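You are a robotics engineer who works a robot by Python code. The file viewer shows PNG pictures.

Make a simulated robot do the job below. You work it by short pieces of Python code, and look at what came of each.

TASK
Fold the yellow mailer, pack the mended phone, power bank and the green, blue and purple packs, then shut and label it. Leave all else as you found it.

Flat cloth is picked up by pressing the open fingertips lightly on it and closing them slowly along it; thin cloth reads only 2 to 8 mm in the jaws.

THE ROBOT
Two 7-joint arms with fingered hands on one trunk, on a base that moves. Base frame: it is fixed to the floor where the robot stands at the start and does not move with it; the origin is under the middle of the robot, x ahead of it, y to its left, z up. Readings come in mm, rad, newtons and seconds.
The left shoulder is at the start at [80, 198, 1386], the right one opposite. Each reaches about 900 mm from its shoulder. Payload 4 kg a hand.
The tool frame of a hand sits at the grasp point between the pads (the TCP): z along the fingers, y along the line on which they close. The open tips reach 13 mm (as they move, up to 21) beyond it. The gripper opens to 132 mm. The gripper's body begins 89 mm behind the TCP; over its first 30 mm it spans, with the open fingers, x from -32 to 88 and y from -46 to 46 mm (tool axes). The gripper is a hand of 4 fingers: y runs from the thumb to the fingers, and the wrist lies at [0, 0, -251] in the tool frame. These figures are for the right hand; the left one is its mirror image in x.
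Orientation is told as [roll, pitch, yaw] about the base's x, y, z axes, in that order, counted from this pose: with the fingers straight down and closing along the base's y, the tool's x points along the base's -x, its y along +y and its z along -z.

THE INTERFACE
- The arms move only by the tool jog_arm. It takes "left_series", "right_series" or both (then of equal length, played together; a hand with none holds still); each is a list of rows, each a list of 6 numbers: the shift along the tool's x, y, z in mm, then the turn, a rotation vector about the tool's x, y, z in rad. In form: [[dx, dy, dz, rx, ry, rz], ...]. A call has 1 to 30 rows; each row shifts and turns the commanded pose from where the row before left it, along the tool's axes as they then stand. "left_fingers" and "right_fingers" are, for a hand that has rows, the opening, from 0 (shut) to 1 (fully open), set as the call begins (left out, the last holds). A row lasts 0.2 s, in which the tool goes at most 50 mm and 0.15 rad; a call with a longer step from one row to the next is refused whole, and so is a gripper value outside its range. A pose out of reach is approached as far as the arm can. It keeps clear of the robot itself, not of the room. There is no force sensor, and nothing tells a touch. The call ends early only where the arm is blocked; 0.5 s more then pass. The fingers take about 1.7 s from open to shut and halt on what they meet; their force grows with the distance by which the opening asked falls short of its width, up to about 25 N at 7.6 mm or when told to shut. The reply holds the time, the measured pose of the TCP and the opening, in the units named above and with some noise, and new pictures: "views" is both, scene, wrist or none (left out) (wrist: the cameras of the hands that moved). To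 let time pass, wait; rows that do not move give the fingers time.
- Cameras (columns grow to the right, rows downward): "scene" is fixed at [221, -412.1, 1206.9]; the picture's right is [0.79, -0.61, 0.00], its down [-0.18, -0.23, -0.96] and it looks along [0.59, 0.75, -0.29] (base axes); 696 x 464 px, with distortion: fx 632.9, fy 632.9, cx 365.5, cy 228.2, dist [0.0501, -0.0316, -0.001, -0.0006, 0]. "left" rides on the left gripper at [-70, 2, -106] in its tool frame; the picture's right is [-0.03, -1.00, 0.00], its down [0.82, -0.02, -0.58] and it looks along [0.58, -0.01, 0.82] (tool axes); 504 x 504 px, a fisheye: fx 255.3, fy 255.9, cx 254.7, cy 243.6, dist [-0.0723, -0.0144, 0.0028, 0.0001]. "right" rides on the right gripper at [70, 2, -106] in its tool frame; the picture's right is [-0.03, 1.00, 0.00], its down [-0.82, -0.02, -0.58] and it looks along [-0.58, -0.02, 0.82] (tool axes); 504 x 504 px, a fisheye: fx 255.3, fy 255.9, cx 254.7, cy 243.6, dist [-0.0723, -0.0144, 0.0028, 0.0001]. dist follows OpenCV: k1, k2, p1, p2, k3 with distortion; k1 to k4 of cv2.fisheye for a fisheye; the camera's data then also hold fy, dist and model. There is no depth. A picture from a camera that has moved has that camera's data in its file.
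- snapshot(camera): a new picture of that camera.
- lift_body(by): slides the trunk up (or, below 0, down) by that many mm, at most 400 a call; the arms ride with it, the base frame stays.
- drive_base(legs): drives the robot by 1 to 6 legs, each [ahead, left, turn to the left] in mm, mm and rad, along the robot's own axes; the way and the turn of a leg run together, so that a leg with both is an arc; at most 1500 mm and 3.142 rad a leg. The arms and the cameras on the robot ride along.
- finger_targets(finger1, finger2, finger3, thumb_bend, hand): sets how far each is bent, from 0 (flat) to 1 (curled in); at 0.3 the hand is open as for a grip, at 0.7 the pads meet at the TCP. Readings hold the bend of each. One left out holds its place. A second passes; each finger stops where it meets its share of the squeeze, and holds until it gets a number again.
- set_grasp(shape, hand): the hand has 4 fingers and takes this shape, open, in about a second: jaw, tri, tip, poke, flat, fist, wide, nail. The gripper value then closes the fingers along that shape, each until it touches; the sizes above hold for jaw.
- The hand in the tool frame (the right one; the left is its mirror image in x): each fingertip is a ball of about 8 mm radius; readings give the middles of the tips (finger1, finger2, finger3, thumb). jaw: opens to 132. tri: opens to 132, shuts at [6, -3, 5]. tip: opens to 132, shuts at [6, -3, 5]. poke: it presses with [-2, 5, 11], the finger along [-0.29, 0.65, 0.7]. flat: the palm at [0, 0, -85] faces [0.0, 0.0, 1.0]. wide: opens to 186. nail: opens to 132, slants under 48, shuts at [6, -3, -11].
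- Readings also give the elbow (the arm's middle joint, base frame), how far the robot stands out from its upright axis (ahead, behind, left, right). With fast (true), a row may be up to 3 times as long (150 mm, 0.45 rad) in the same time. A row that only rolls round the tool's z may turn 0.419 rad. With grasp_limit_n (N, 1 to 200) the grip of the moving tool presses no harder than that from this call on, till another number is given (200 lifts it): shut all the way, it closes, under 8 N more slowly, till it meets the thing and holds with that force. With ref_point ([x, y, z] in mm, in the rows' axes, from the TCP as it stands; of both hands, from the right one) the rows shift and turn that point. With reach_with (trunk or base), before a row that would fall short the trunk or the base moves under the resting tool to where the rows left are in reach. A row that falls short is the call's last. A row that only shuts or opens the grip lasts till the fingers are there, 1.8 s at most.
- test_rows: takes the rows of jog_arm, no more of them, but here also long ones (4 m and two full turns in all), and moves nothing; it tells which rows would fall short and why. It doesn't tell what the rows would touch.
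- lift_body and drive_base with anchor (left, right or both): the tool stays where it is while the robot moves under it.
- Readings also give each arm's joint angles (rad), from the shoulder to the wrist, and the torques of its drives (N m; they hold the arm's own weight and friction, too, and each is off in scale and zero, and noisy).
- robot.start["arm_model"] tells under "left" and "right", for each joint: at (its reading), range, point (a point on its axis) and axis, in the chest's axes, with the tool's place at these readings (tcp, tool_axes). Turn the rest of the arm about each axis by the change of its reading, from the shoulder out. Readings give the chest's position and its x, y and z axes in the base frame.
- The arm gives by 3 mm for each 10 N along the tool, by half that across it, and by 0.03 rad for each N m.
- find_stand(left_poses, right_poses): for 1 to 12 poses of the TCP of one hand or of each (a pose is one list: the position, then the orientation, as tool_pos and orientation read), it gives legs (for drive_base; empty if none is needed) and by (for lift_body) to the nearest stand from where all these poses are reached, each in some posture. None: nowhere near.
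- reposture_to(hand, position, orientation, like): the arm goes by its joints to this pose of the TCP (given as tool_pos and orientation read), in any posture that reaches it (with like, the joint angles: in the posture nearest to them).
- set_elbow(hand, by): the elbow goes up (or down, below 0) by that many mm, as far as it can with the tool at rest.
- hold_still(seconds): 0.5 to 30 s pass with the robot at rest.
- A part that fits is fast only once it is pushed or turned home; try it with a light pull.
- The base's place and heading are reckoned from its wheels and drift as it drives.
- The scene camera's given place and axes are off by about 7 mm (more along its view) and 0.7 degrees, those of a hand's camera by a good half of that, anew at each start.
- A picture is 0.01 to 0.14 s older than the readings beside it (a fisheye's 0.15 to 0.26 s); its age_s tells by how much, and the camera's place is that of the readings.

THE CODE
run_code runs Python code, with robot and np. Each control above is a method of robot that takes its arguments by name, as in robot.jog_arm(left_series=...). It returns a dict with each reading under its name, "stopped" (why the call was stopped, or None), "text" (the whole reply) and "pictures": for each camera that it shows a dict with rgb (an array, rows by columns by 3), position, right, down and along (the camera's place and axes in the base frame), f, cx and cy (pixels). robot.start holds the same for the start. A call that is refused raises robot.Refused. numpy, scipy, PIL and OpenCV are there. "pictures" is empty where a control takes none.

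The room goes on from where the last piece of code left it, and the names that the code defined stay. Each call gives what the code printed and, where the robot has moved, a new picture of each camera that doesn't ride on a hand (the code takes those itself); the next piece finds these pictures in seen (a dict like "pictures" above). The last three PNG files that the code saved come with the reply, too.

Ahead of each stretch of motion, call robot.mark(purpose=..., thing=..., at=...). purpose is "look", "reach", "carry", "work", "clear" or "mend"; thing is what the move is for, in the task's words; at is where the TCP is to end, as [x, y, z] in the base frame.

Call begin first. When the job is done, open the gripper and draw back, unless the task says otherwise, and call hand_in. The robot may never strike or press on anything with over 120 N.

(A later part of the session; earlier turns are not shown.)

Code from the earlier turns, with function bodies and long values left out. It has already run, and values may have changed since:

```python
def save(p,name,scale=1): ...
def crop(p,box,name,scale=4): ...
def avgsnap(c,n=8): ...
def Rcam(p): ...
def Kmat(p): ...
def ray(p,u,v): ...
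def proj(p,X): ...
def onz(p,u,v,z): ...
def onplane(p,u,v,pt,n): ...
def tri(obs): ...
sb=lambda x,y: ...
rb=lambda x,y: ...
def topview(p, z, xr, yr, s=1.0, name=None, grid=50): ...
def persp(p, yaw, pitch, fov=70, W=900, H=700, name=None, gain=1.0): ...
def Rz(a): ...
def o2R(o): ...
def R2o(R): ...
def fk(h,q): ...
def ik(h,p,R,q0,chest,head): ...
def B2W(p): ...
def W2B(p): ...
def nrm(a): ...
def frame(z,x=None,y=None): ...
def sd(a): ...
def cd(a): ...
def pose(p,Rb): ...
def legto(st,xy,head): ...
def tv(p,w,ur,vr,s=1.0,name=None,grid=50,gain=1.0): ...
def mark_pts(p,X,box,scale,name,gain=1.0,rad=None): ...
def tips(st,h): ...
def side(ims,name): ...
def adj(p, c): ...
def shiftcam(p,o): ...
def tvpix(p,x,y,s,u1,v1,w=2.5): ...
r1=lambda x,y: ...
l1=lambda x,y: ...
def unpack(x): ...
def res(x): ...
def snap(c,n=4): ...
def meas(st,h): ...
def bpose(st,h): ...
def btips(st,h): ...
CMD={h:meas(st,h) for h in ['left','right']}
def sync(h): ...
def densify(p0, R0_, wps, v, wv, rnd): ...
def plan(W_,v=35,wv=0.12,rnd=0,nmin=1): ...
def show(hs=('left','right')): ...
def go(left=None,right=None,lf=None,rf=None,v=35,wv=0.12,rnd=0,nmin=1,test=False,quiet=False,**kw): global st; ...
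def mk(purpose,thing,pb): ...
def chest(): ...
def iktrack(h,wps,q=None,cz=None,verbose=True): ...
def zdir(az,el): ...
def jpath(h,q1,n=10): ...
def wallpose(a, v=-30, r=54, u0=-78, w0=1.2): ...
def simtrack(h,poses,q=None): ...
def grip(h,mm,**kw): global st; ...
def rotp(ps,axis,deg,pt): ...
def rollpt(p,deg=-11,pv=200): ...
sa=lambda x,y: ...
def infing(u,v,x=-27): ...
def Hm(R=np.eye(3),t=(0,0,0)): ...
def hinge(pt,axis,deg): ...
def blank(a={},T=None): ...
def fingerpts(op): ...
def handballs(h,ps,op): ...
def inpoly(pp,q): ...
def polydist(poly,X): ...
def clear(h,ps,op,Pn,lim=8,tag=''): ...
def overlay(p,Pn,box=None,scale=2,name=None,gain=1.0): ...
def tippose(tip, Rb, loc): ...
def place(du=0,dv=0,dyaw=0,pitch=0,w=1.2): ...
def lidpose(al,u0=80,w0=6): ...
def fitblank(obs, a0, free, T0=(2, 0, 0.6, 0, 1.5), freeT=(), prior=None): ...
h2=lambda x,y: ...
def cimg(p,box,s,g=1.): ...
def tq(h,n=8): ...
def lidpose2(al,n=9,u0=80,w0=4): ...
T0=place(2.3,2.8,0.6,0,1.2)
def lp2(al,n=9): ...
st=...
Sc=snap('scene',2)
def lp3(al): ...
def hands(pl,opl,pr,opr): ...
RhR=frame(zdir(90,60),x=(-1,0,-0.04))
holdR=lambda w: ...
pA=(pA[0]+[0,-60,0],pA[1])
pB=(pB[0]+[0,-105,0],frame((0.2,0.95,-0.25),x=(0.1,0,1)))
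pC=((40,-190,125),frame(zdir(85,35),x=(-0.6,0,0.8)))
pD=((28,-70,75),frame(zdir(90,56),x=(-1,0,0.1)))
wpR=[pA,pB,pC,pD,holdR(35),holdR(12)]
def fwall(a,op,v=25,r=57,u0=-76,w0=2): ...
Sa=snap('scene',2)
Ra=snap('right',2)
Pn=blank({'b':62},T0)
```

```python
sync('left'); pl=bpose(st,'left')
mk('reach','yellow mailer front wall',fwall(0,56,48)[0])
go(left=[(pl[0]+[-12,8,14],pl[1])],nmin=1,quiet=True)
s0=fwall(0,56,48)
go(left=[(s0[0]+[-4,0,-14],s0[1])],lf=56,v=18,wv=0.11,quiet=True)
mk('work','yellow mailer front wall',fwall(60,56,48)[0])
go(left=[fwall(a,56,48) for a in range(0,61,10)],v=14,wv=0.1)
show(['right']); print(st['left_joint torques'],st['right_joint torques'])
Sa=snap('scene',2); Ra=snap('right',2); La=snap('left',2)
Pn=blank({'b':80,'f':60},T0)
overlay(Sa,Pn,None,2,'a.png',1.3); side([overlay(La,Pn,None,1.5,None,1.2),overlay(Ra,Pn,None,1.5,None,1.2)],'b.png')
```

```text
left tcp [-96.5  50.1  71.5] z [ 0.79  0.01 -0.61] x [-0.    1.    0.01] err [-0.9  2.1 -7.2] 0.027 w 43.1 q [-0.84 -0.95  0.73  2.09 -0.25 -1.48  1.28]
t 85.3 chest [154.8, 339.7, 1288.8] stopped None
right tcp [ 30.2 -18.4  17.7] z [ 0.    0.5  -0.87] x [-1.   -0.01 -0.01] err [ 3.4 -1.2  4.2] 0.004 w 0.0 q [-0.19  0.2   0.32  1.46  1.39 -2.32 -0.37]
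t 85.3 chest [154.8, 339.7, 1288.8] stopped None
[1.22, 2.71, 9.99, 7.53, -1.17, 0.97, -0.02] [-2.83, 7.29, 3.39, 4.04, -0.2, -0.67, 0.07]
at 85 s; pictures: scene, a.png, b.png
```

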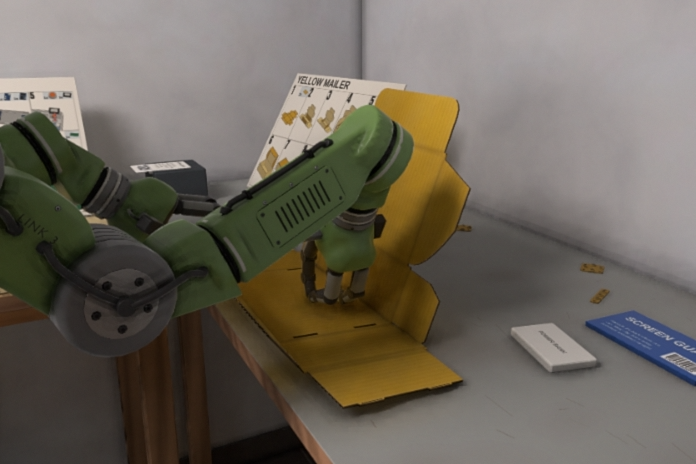

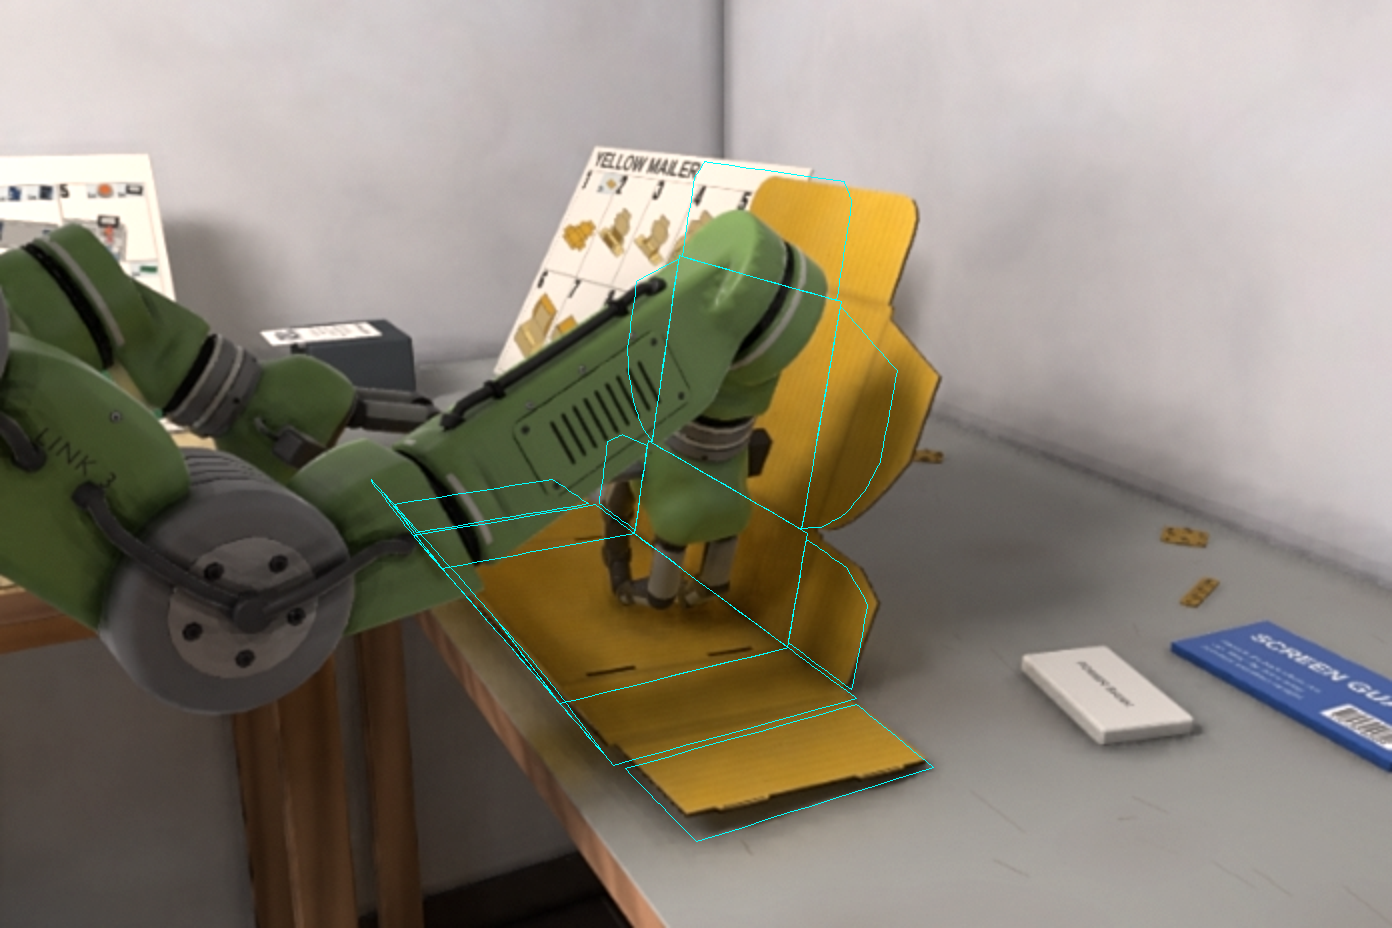

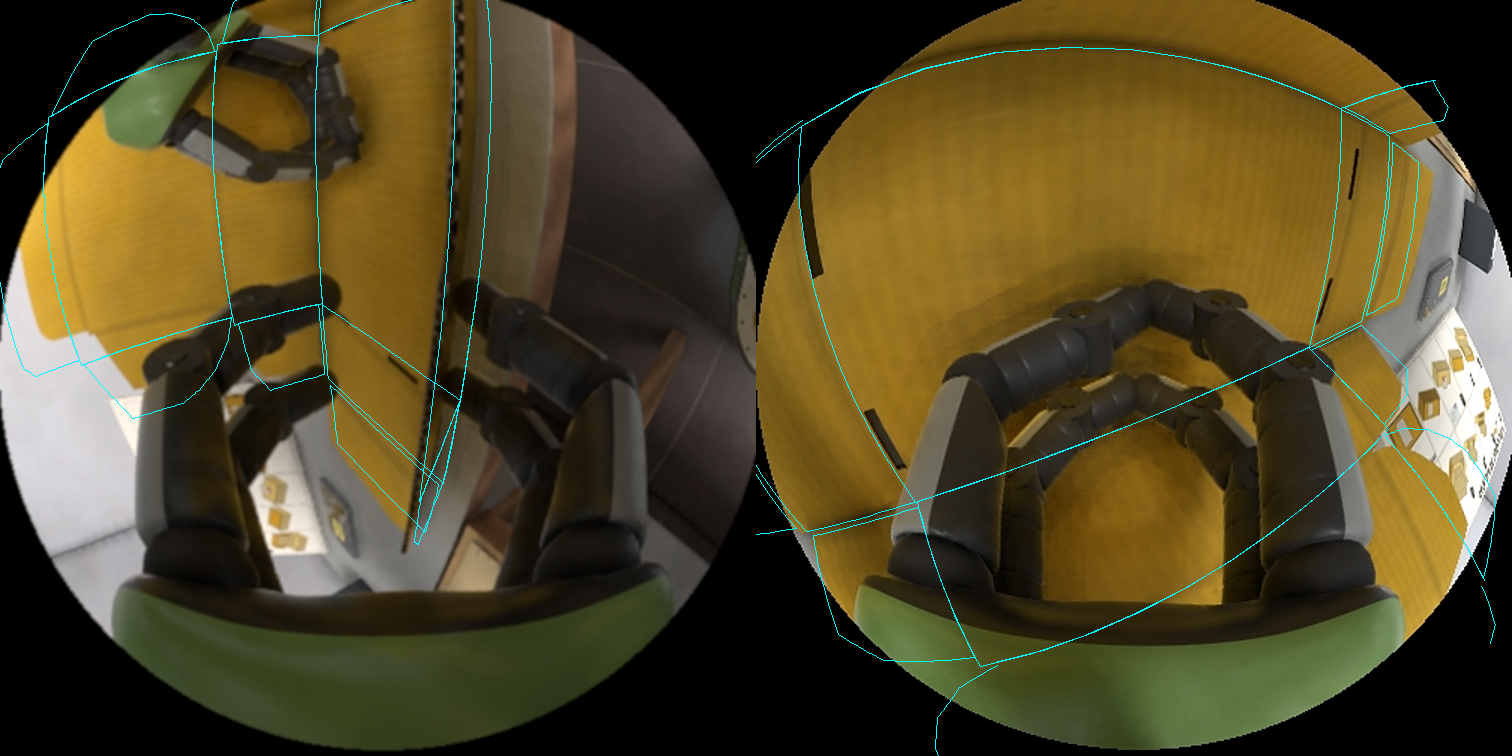

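```python
print(st['left_fingertips'],btips(st,'left'))
mk('work','yellow mailer front wall',fwall(150,56,48)[0])
go(left=[fwall(a,56,48) for a in range(70,151,10)],v=14,wv=0.1)
show(['right']); print(st['left_joint torques'],st['right_joint torques'],st['left_fingertips'],btips(st,'left'))
Sa=snap('scene',2); Ra=snap('right',2); La=snap('left',2)
Pn=blank({'b':80,'f':150},T0)
overlay(Sa,Pn,None,2,'a.png',1.3); side([overlay(La,Pn,None,1.5,None,1.2),overlay(Ra,Pn,None,1.5,None,1.2)],'b.png')
```

```text
[[-17.9, 26.6, 3.9], [18.8, 28.3, 4.2], [18.5, -28.9, 5.5], [-17.7, -29.3, 4.4]] [[ -77.19   32.08   90.08]
 [ -76.01   68.78   91.58]
 [-109.76   68.81   45.38]
 [-110.79   32.61   45.41]]
left tcp [-3.  48.9 59.3] z [ 0.54 -0.   -0.84] x [-0.  1. -0.] err [ 1.3  0.9 -3.7] 0.023 w 58.8 q [-0.43 -0.57  0.95  1.69  0.37 -1.87  0.97]
t 87.6 chest [155.8, 337.9, 1290.0] stopped None
right tcp [ 29.8 -17.8  15.6] z [ 0.01  0.5  -0.87] x [-1.   -0.01 -0.02] err [ 2.9 -0.5  2.1] 0.008 w 0.0 q [-0.19  0.19  0.33  1.46  1.37 -2.3  -0.39]
t 87.6 chest [155.8, 337.9, 1290.0] stopped None
[0.84, 5.43, 8.97, 4.34, -0.35, 0.35, -0.02] [-1.59, 10.28, 5.89, 5.22, -0.12, -0.46, 0.16] [[-18.2, 35.2, 5.5], [17.9, 36.5, 5.2], [18.2, -35.0, 5.5], [-18.7, -38.6, 5.0]] [[ 29.6   30.74  73.75]
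 [ 30.52  66.84  74.6 ]
 [-29.48  67.01  35.7 ]
 [-32.76  30.1   34.29]]
at 88 s; pictures: scene, a.png, b.png
```

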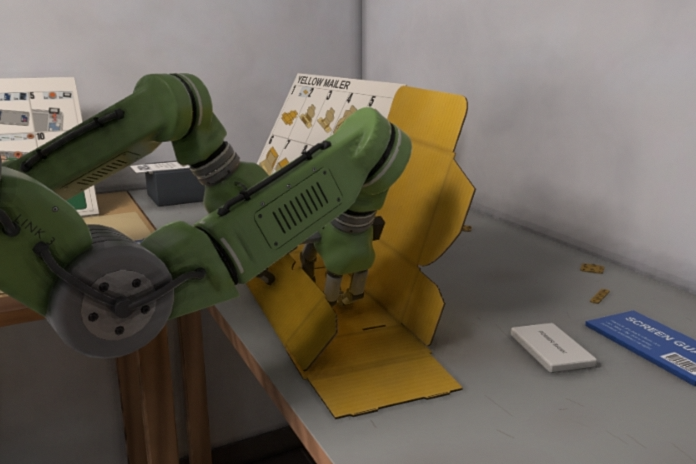

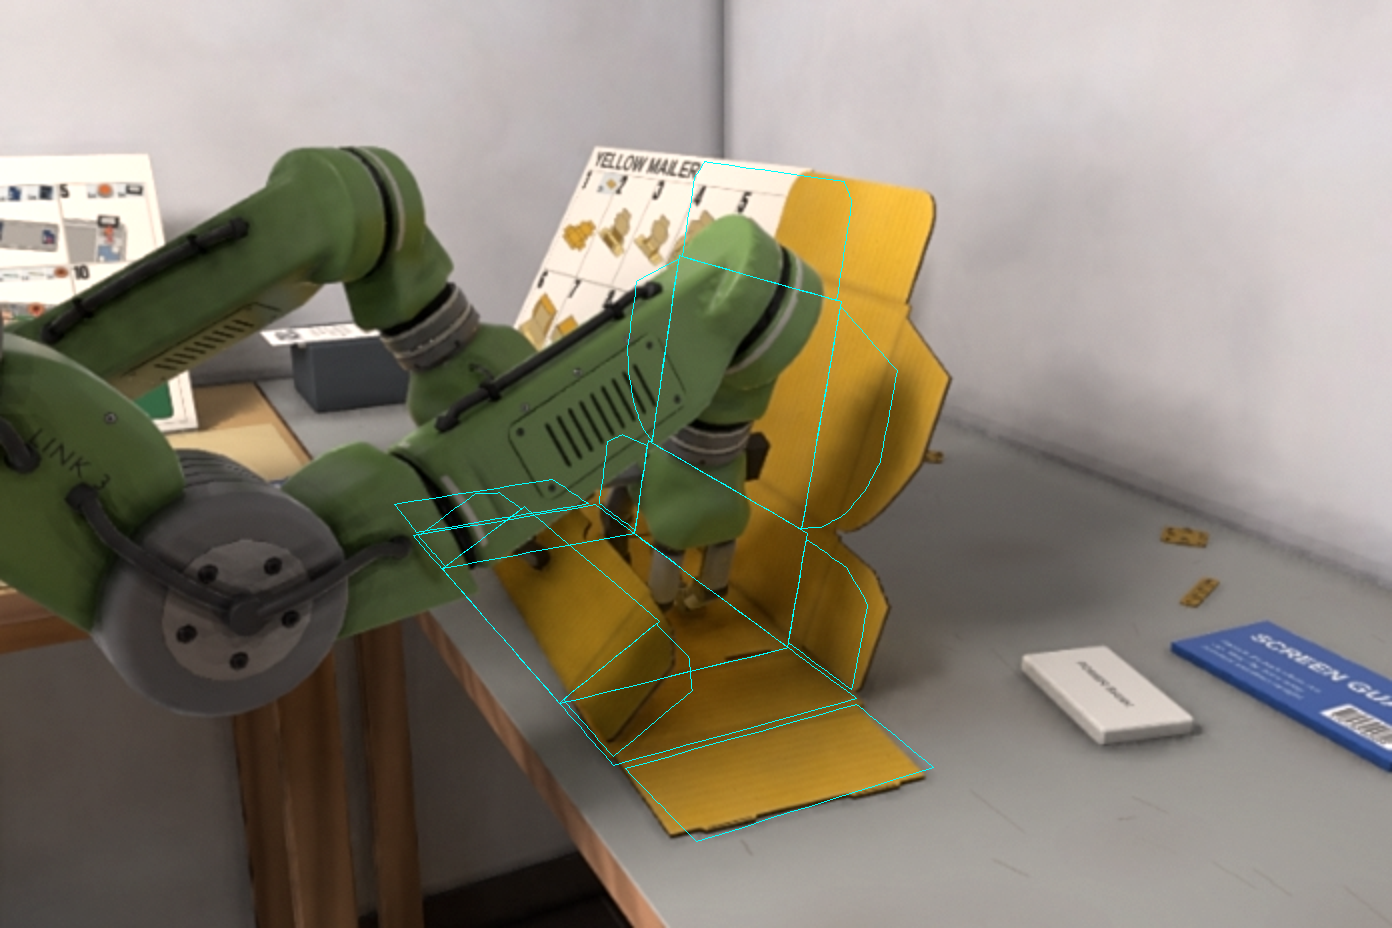

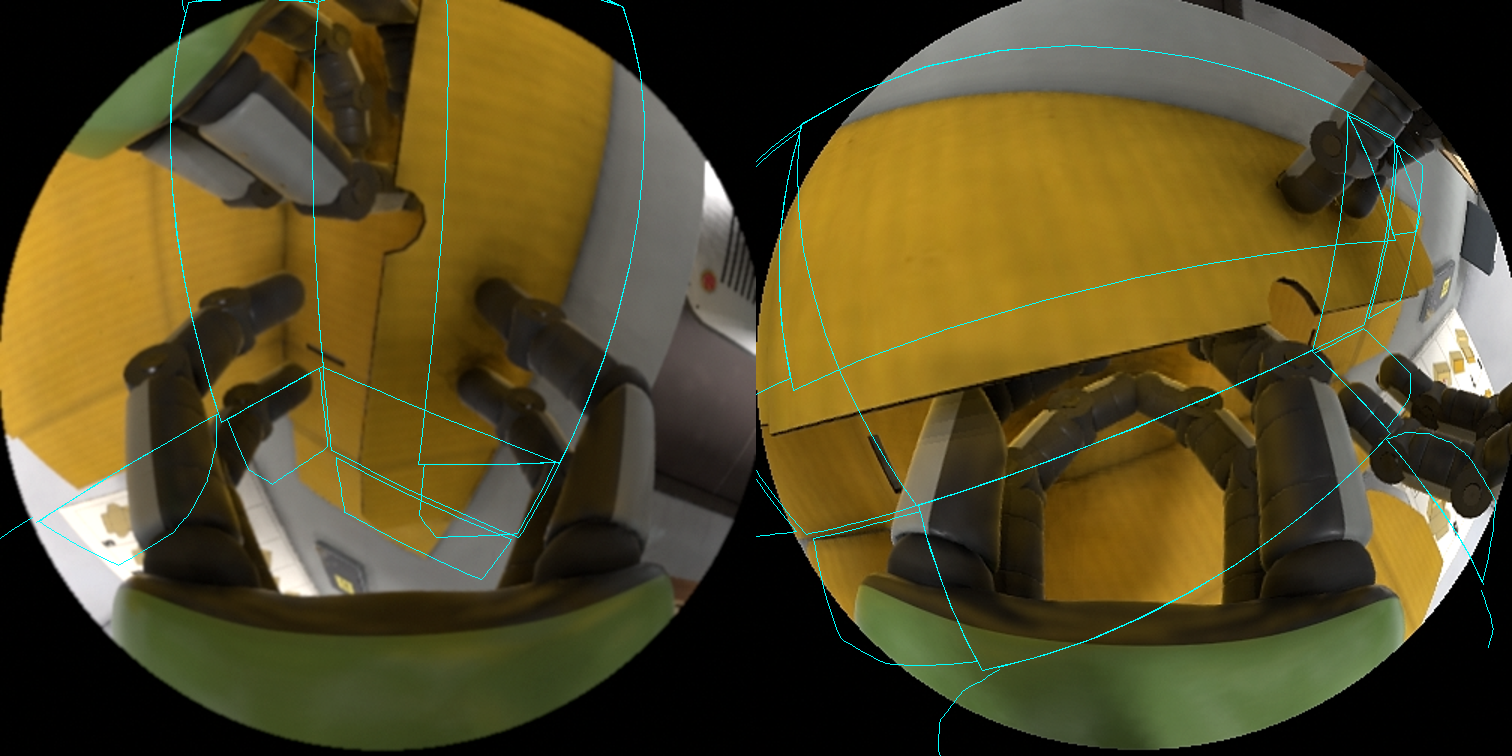

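```python
def hinge2(pt,axis,deg,cw,e=0):
    pt=np.array(pt,float)+[0,0,e]; d=np.cross(nrm(axis),[0,0,1.]); d=d if d@pt>0 else -d
    return hinge(pt-d*cw/2,axis,deg/2)@hinge(pt+d*cw/2,axis,deg/2)
def blank(a={},T=None):
    g=lambda k:a.get(k,0.); T=Hm(t=(0,0,1.2)) if T is None else T; Pn={}; cw=a.get('cw',0.); e=a.get('e',0.)
    def add(n,H,poly): Pn[n]=(H@np.array([[x,y,0,1] for x,y in poly]).T).T[:,:3]
    add('base',T,[(-78,-119),(78,-119),(78,119),(-78,119)])
    F=T@hinge2((-78,0,0),(0,1,0),g('f'),cw,e); add('f',F,[(-78,-118),(-78,118),(-153.7,118),(-153.7,10),(-153.7,-10),(-153.7,-118)])
    Bk=T@hinge2((78,0,0),(0,-1,0),g('b'),cw,e); add('b',Bk,[(78,-118),(78,118),(155,118),(155,-118)])
    Ld=Bk@hinge2((155,0,0),(0,-1,0),g('lid'),cw,e); add('lid',Ld,[(155,-111),(155,111),(301,111),(301,-111)])
    add('tuck',Ld@hinge2((301,0,0),(0,-1,0),g('tuck'),cw,e),[(301,-106),(301,106),(360,104),(372,92),(372,-92),(360,-104)])
    for s,n in ((1,'L'),(-1,'R')):
        add('ef'+n,F@hinge2((0,118*s,0),(s,0,0),g('ef'+n),cw,e),[(-81,118*s),(-81,191*s),(-136,191*s),(-149,165*s),(-151,118*s)])
        add('eb'+n,Bk@hinge2((0,118*s,0),(s,0,0),g('eb'+n),cw,e),[(81,118*s),(81,191*s),(135,191*s),(148,165*s),(151,118*s)])
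        add('w'+n,Ld@hinge2((0,111*s,0),(s,0,0),g('w'+n),cw,e),[(156,111*s),(160,132*s),(172,152*s),(192,168*s),(216,178*s),(272,178*s),(293,111*s)])
        Sd=T@hinge2((0,119*s,0),(s,0,0),g('s'+n),cw,e); add('s'+n,Sd,[(-78,119*s),(-78,197*s),(78,197*s),(78,119*s)])
        In=Sd@hinge((0,197*s,0),(s,0,0),g('i'+n)/2)@hinge((0,203*s,0),(s,0,0),g('i'+n)/2); add('i'+n,In,[(-74,203*s),(-71,280*s),(71,280*s),(74,203*s)])
    return Pn
h15=lambda x,y,o=0:((x-o)/1.5-.5,y/1.5-.5)
obs=[(Sa,'iR',1,*h2(672,833)),(Sa,'iR',2,*h2(925,776)),(Sa,'lid',3,*h2(908,305)),(Sa,'efR',1,*h2(610,740)),(Sa,'ebR',1,*h2(860,690)),(Sa,'wR',5,*h2(950,378)),(Sa,'ebR',2,*h2(888,607)),
(Ra,'f',5,*h15(770,433,756)),(Ra,'f',4,*h15(1268,324,756)),(Ra,'f',3,*h15(1322,315,756)),(La,'f',4,*h15(396,187)),(La,'f',3,*h15(385,255)),(La,'f',2,*h15(362,463)),(La,'base',2,*h15(285,367)),(Ra,'base',1,*h15(905,505,756))]
a,T=fitblank(obs,{'b':75,'f':145,'cw':4,'e':0},['b','f','e','lid'],T0=(10,0,-6,0,1.2),freeT=(0,1,2,3,4))
Pn=blank(a,place(*T))
overlay(Sa,Pn,None,2,'a.png',1.3); side([overlay(La,Pn,None,1.5,None,1.2),overlay(Ra,Pn,None,1.5,None,1.2)],'b.png')
clear('right',bpose(st,'right'),0,Pn); clear('left',bpose(st,'left'),56,Pn)
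```

```text
{'b': 73.0, 'f': 136.2, 'cw': 4.0, 'e': 0.4, 'lid': -0.6} [21.4  2.  -5.4 -0.7  4.7] res [ -0.5  -0.1   0.5  -0.3  -0.5   1.8  -3.1  -0.5   0.1   0.9   0.4  -0.4
  -0.1  -0.1   0.7  -0.1   2.   -3.6  -3.8  -3.3  -2.4  -1.2  -0.2  -3.4
  -1.4   8.1   0.7 -16.6   2.3  10.7]
 right [ 30. -18.  16.] base:tip-y+x:-6 f:mid+y+x:4 TABLE:tip-y+x:-1
 left [-3. 49. 59.] f:tip-y-x:-6
at 88 s; pictures: a.png, b.png
```

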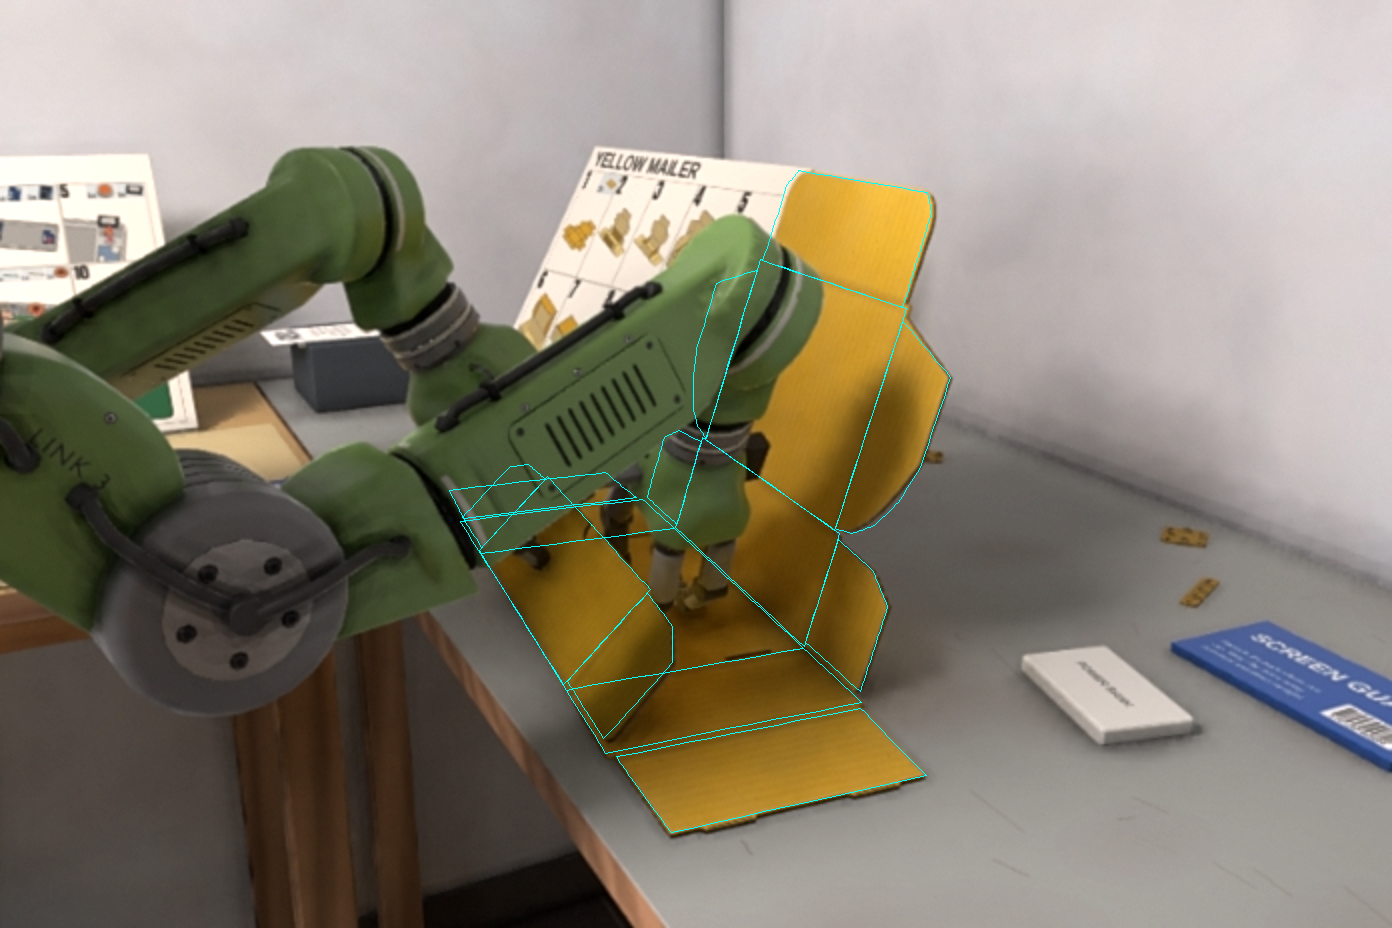

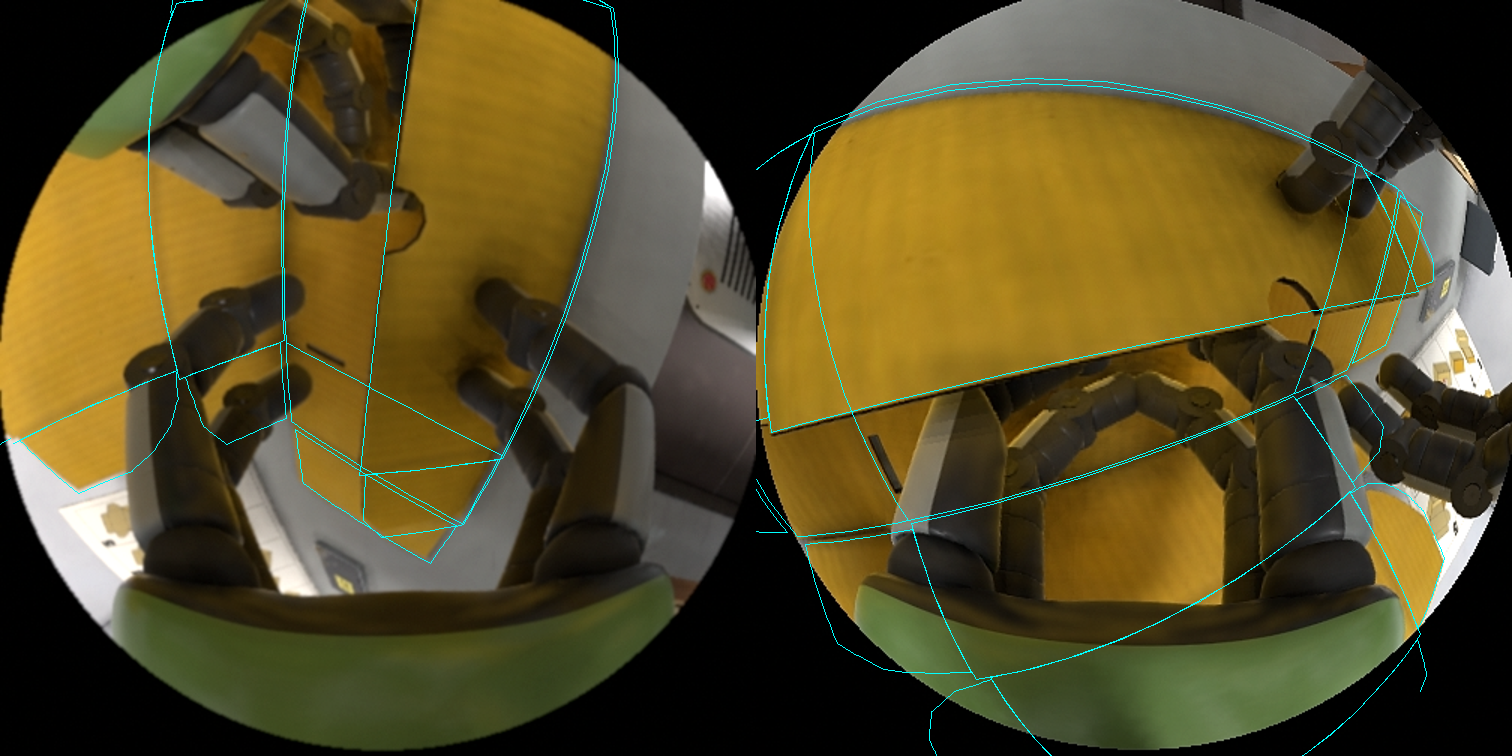

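```python
T1=place(21.4,2,-5.4,0,1.2)
hr=holdR(24); hr=(hr[0]+[38,-6,0],hr[1])
mk('clear','yellow mailer base',hr[0])
go(right=[(holdR(16)[0]+[6,0,0],RhR),hr],v=14,rnd=5)
Sb_=snap('scene',2)
pl=bpose(st,'left'); print(btips(st,'left'))
cur=(W2B(CMD['left'][0]),pl[1]); Rl_=Rz(np.radians(-4))@fwall(165,56)[1]
tgt=tippose((-22,48,21),Rl_,(0,-36,5))
clear('left',tgt,56,blank({'b':73,'f':165,'cw':4},T1),15); print(hands(tgt,56,hr,0))
mk('work','yellow mailer front wall',tgt[0])
go(left=[tgt],v=7)
print(btips(st,'left'),st['left_joint torques'])
Sa=snap('scene',2); Ra=snap('right',2); La=snap('left',2)
Pn=blank({'b':73,'f':158,'cw':4},T1)
overlay(Sa,Pn,None,2,'a.png',1.3); side([overlay(La,Pn,None,1.5,None,1.2),overlay(Ra,Pn,None,1.5,None,1.2)],'b.png')
```

```text
right tcp [ 66.5 -23.7  31.5] z [ 0.    0.5  -0.87] x [-1.   -0.02 -0.01] err [ 1.7 -0.5 -1. ] 0.002 w 0.0 q [-0.16  0.31  0.32  1.33  1.39 -2.32 -0.4 ]
t 89.2 chest [158.3, 337.6, 1289.8] stopped None
[[ 27.94  28.76  68.33]
 [ 28.75  64.86  69.35]
 [-32.64  64.53  30.22]
 [-33.3   28.93  29.89]]
 left [ 6. 46. 44.] base:tip-y+x:11 f:tip-y-x:-2 TABLE:tip-y+x:13
hands R:prox+y+x L:mid+y-x 22
left tcp [ 7.2 46.9 36.1] z [ 0.51 -0.04 -0.86] x [ 0.07  1.   -0.  ] err [ 1.4  0.8 -8.2] 0.019 w 55.8 q [-0.38 -0.53  0.91  1.64  0.41 -1.81  0.86]
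t 91.1 chest [158.5, 337.5, 1289.8] stopped None
[[ 38.92  26.52  49.52]
 [ 42.29  62.48  50.37]
 [-20.24  66.38  13.28]
 [-22.59  29.96  13.99]] [0.79, 6.04, 10.7, 6.07, -0.27, 0.31, 0.0]
at 91 s; pictures: scene, a.png, b.png
```

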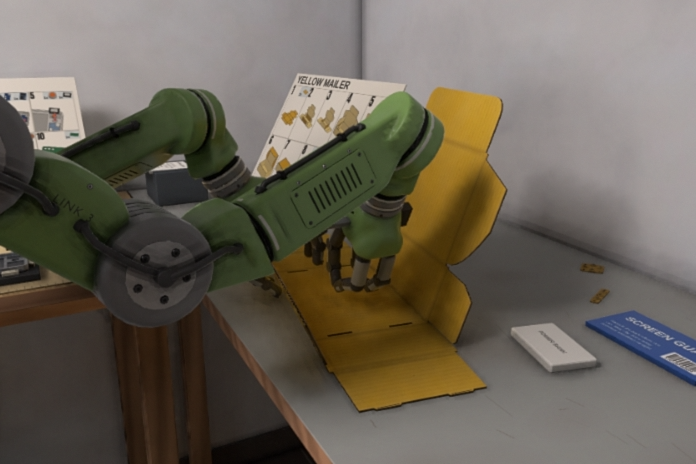

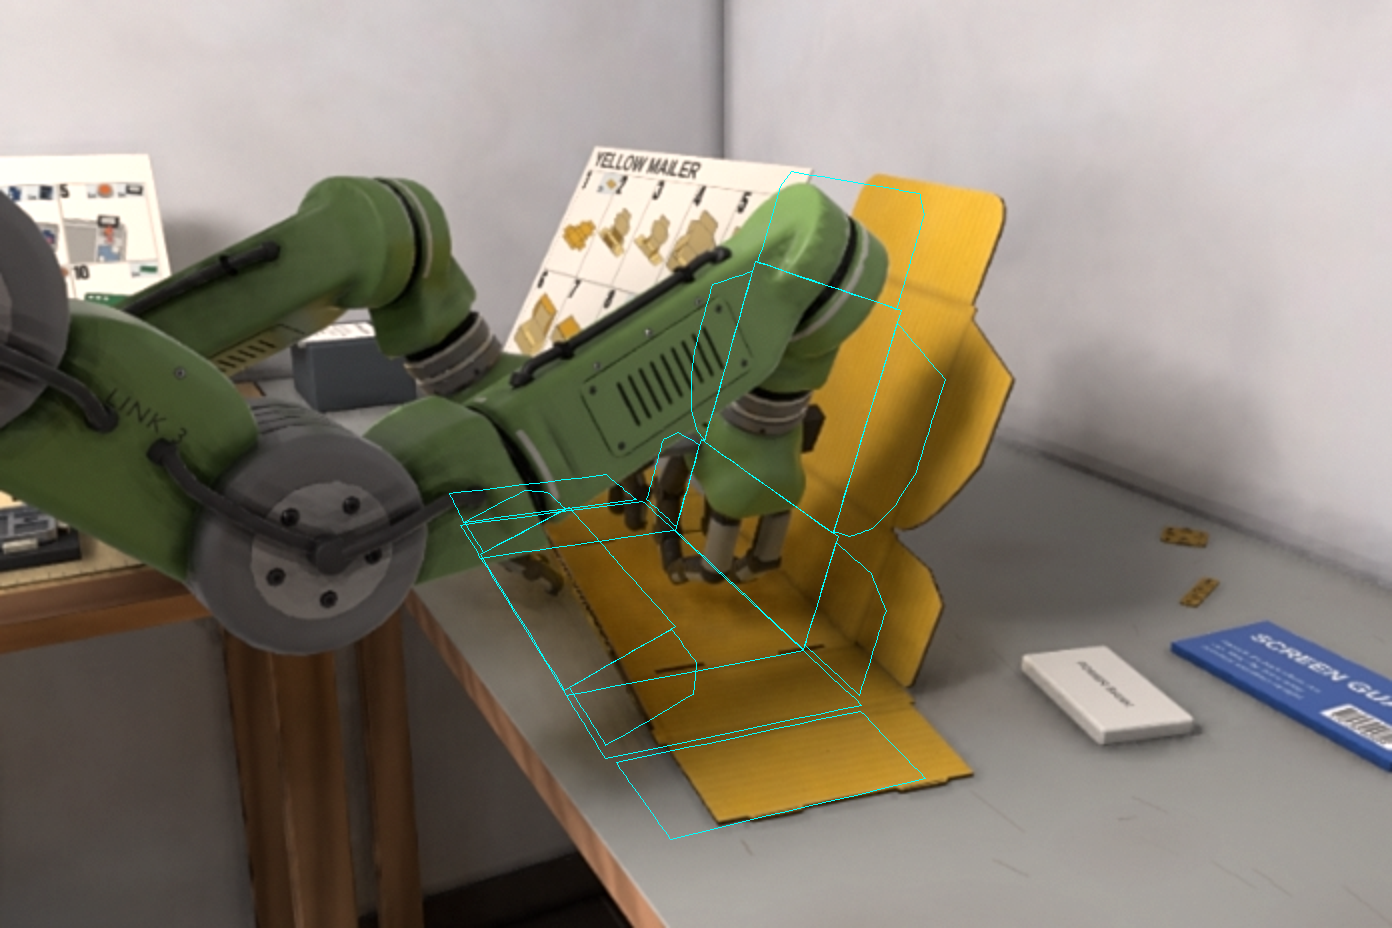

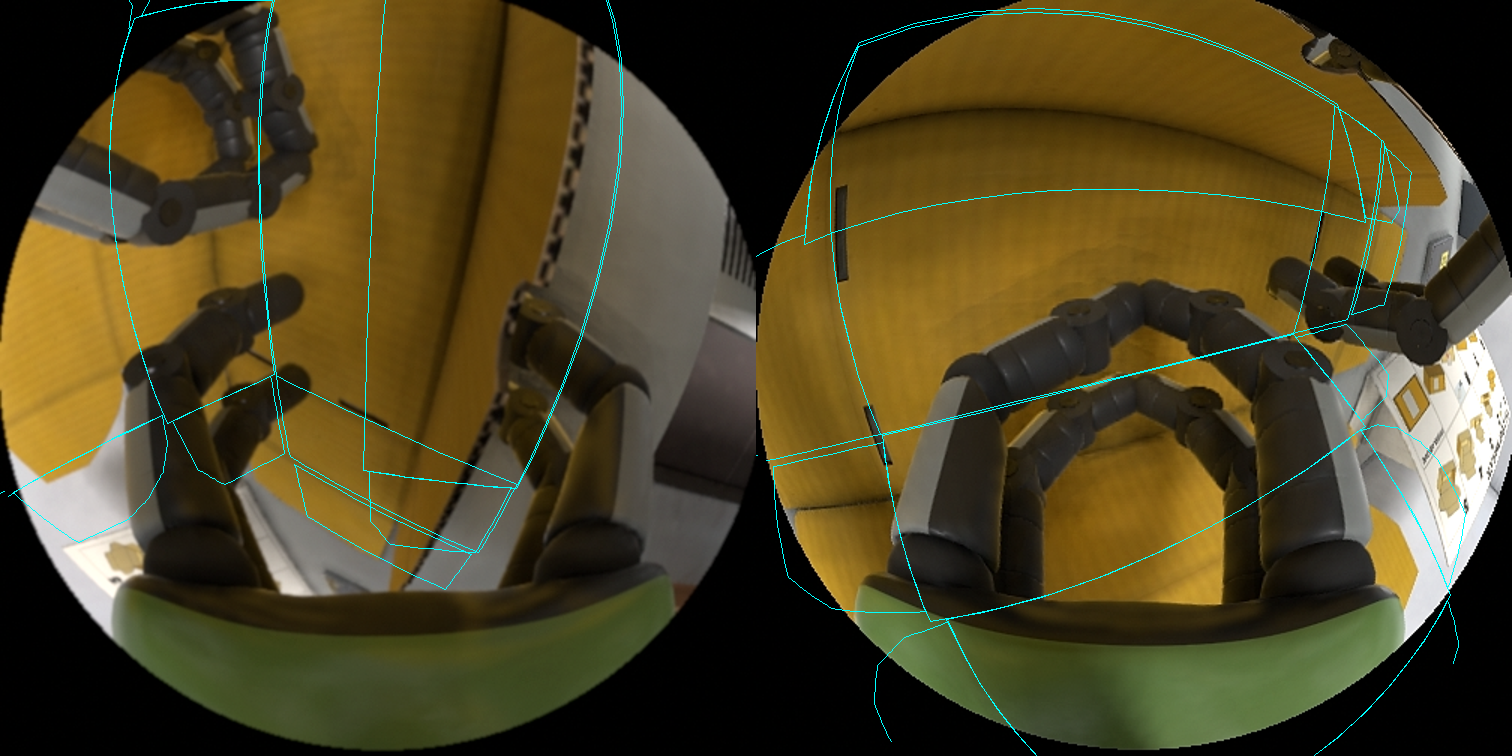

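```python
sync('left'); sync('right')
obs=[(Sa,'iR',1,*h2(718,822)),(Sa,'iR',2,*h2(972,773)),(Sa,'lid',3,*h2(976,309)),(Sa,'ebR',1,*h2(911,686)),(Sa,'wR',5,*h2(1013,381)),(Sa,'ebR',2,*h2(943,607)),
(Ra,'f',4,*h15(1303,45,756)),(La,'efL',2,*h15(392,590))]
a,T=fitblank(obs[:6],{'b':70,'f':60,'cw':4,'e':0},['b'],T0=(60,0,-8,0,1.5),freeT=(0,1,2))
Pn=blank(a,place(*T))
overlay(Sa,Pn,None,2,'a.png',1.3); side([overlay(La,Pn,None,1.5,None,1.2),overlay(Ra,Pn,None,1.5,None,1.2)],'b.png')
clear('right',bpose(st,'right'),0,Pn); clear('left',bpose(st,'left'),56,Pn)
save(Sb_,'c.png',1.5)
```

```text
{'b': 70.6, 'f': 60.0, 'cw': 4.0, 'e': 0.0} [66.2 -2.7 -9.3  0.   1.5] res [-0.4 -0.4  0.4 -0.3 -0.9  1.6  0.2  1.6  0.6 -0.2 -0.1 -0.5]
 right [ 66. -24.  31.] 
 left [ 7. 47. 36.] f:tip-y-x:-3 TABLE:tip-y+x:5
at 91 s; pictures: a.png, b.png, c.png
```

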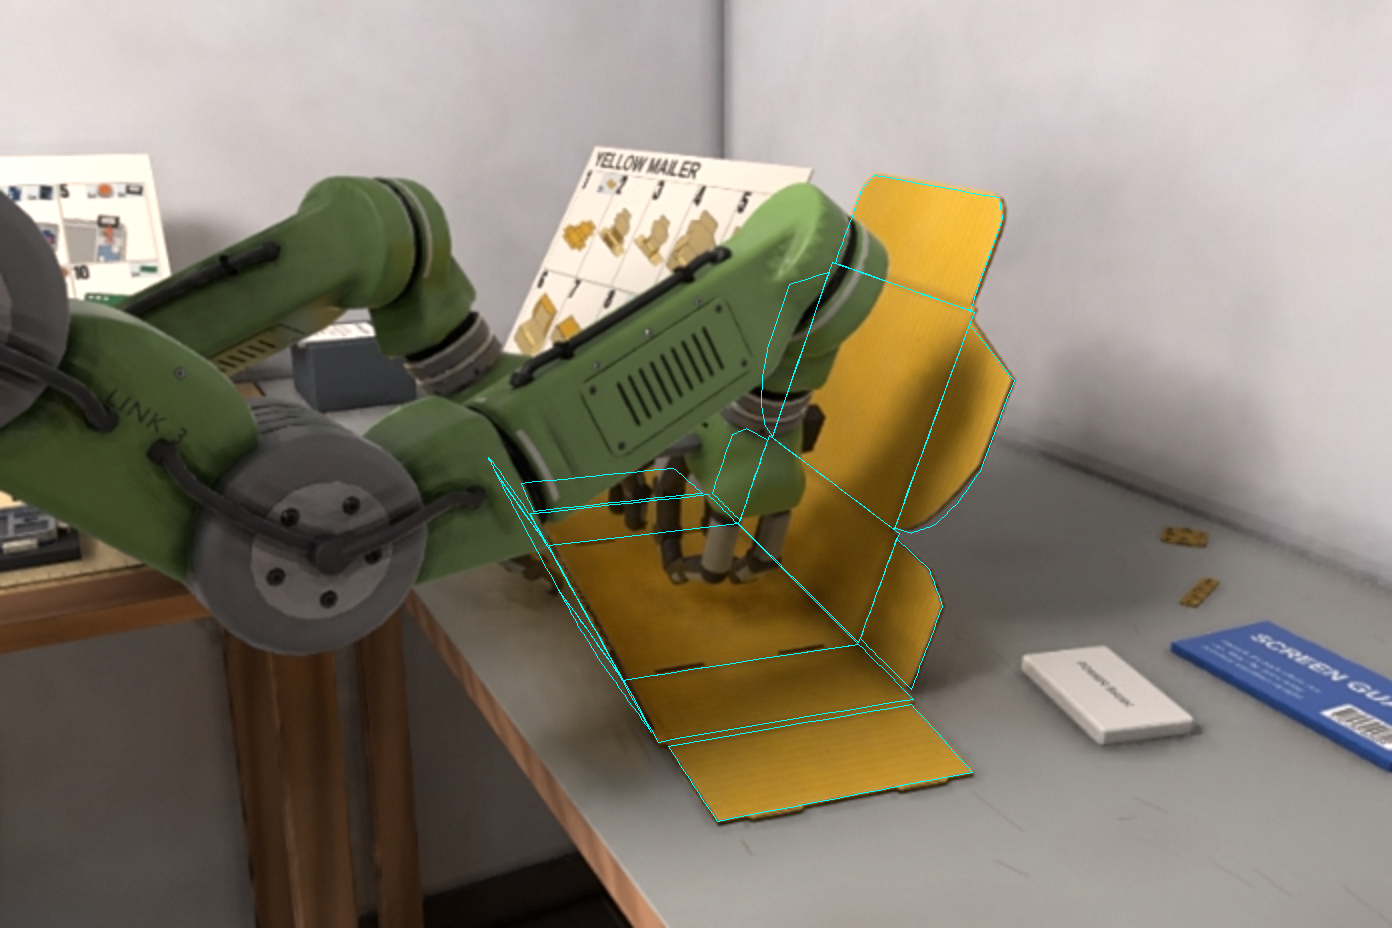

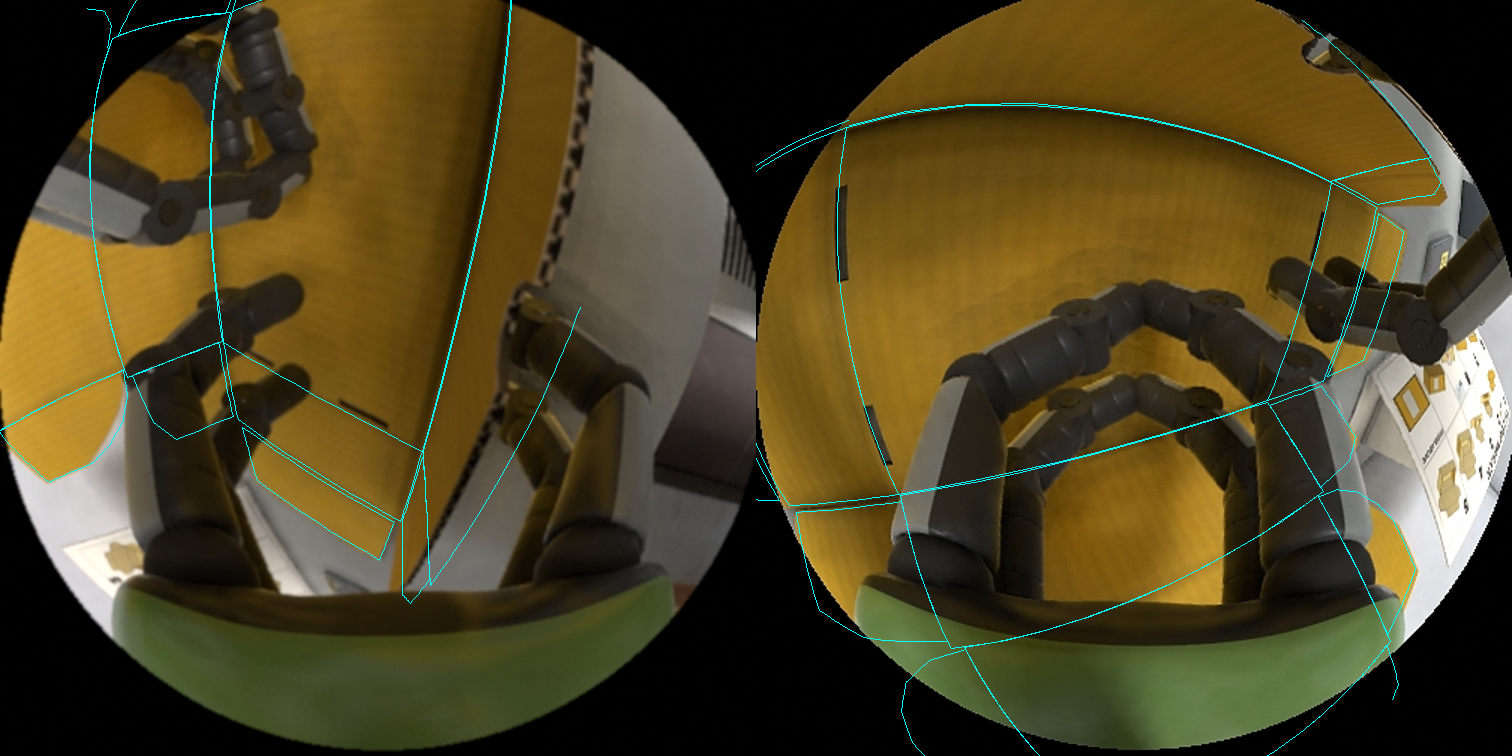

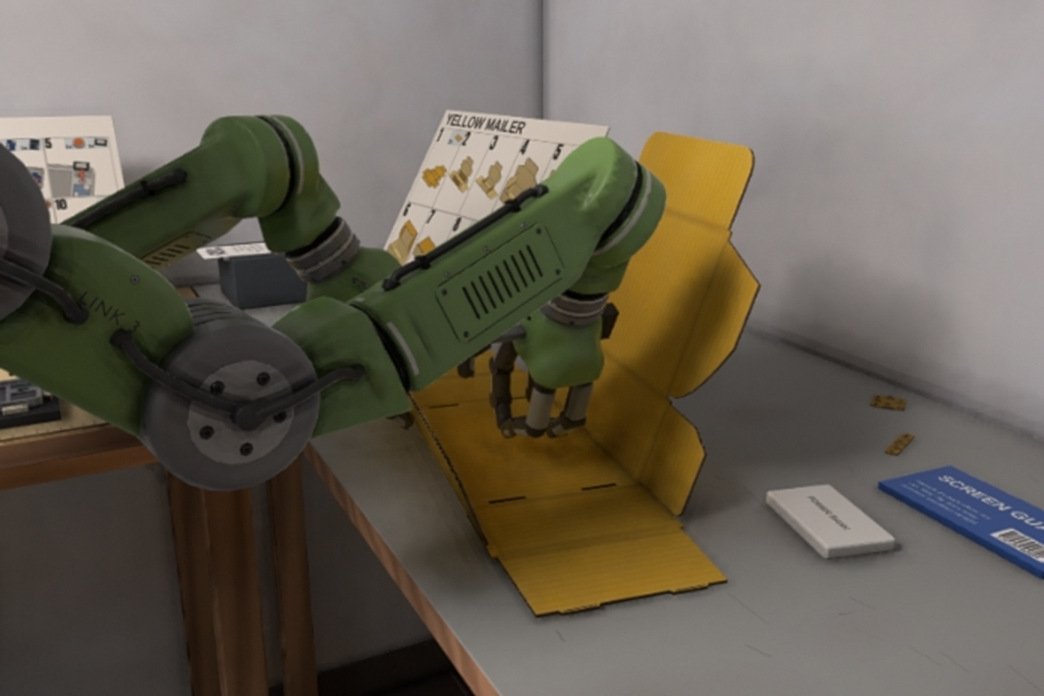

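```python
A=(Sa,La,Ra)
st=robot.hold_still(seconds=12)
Sa=snap('scene',3); Ra=snap('right',2); La=snap('left',2)
side([cimg(A[0],(400,70,530,210),5,1.3),cimg(Sa,(400,70,530,210),5,1.3)],'a.png')
side([cimg(A[1],(250,0,450,400),3,1.5),cimg(La,(250,0,450,400),3,1.5)],'b.png')
```

```text
at 103 s; pictures: scene, a.png, b.png
```

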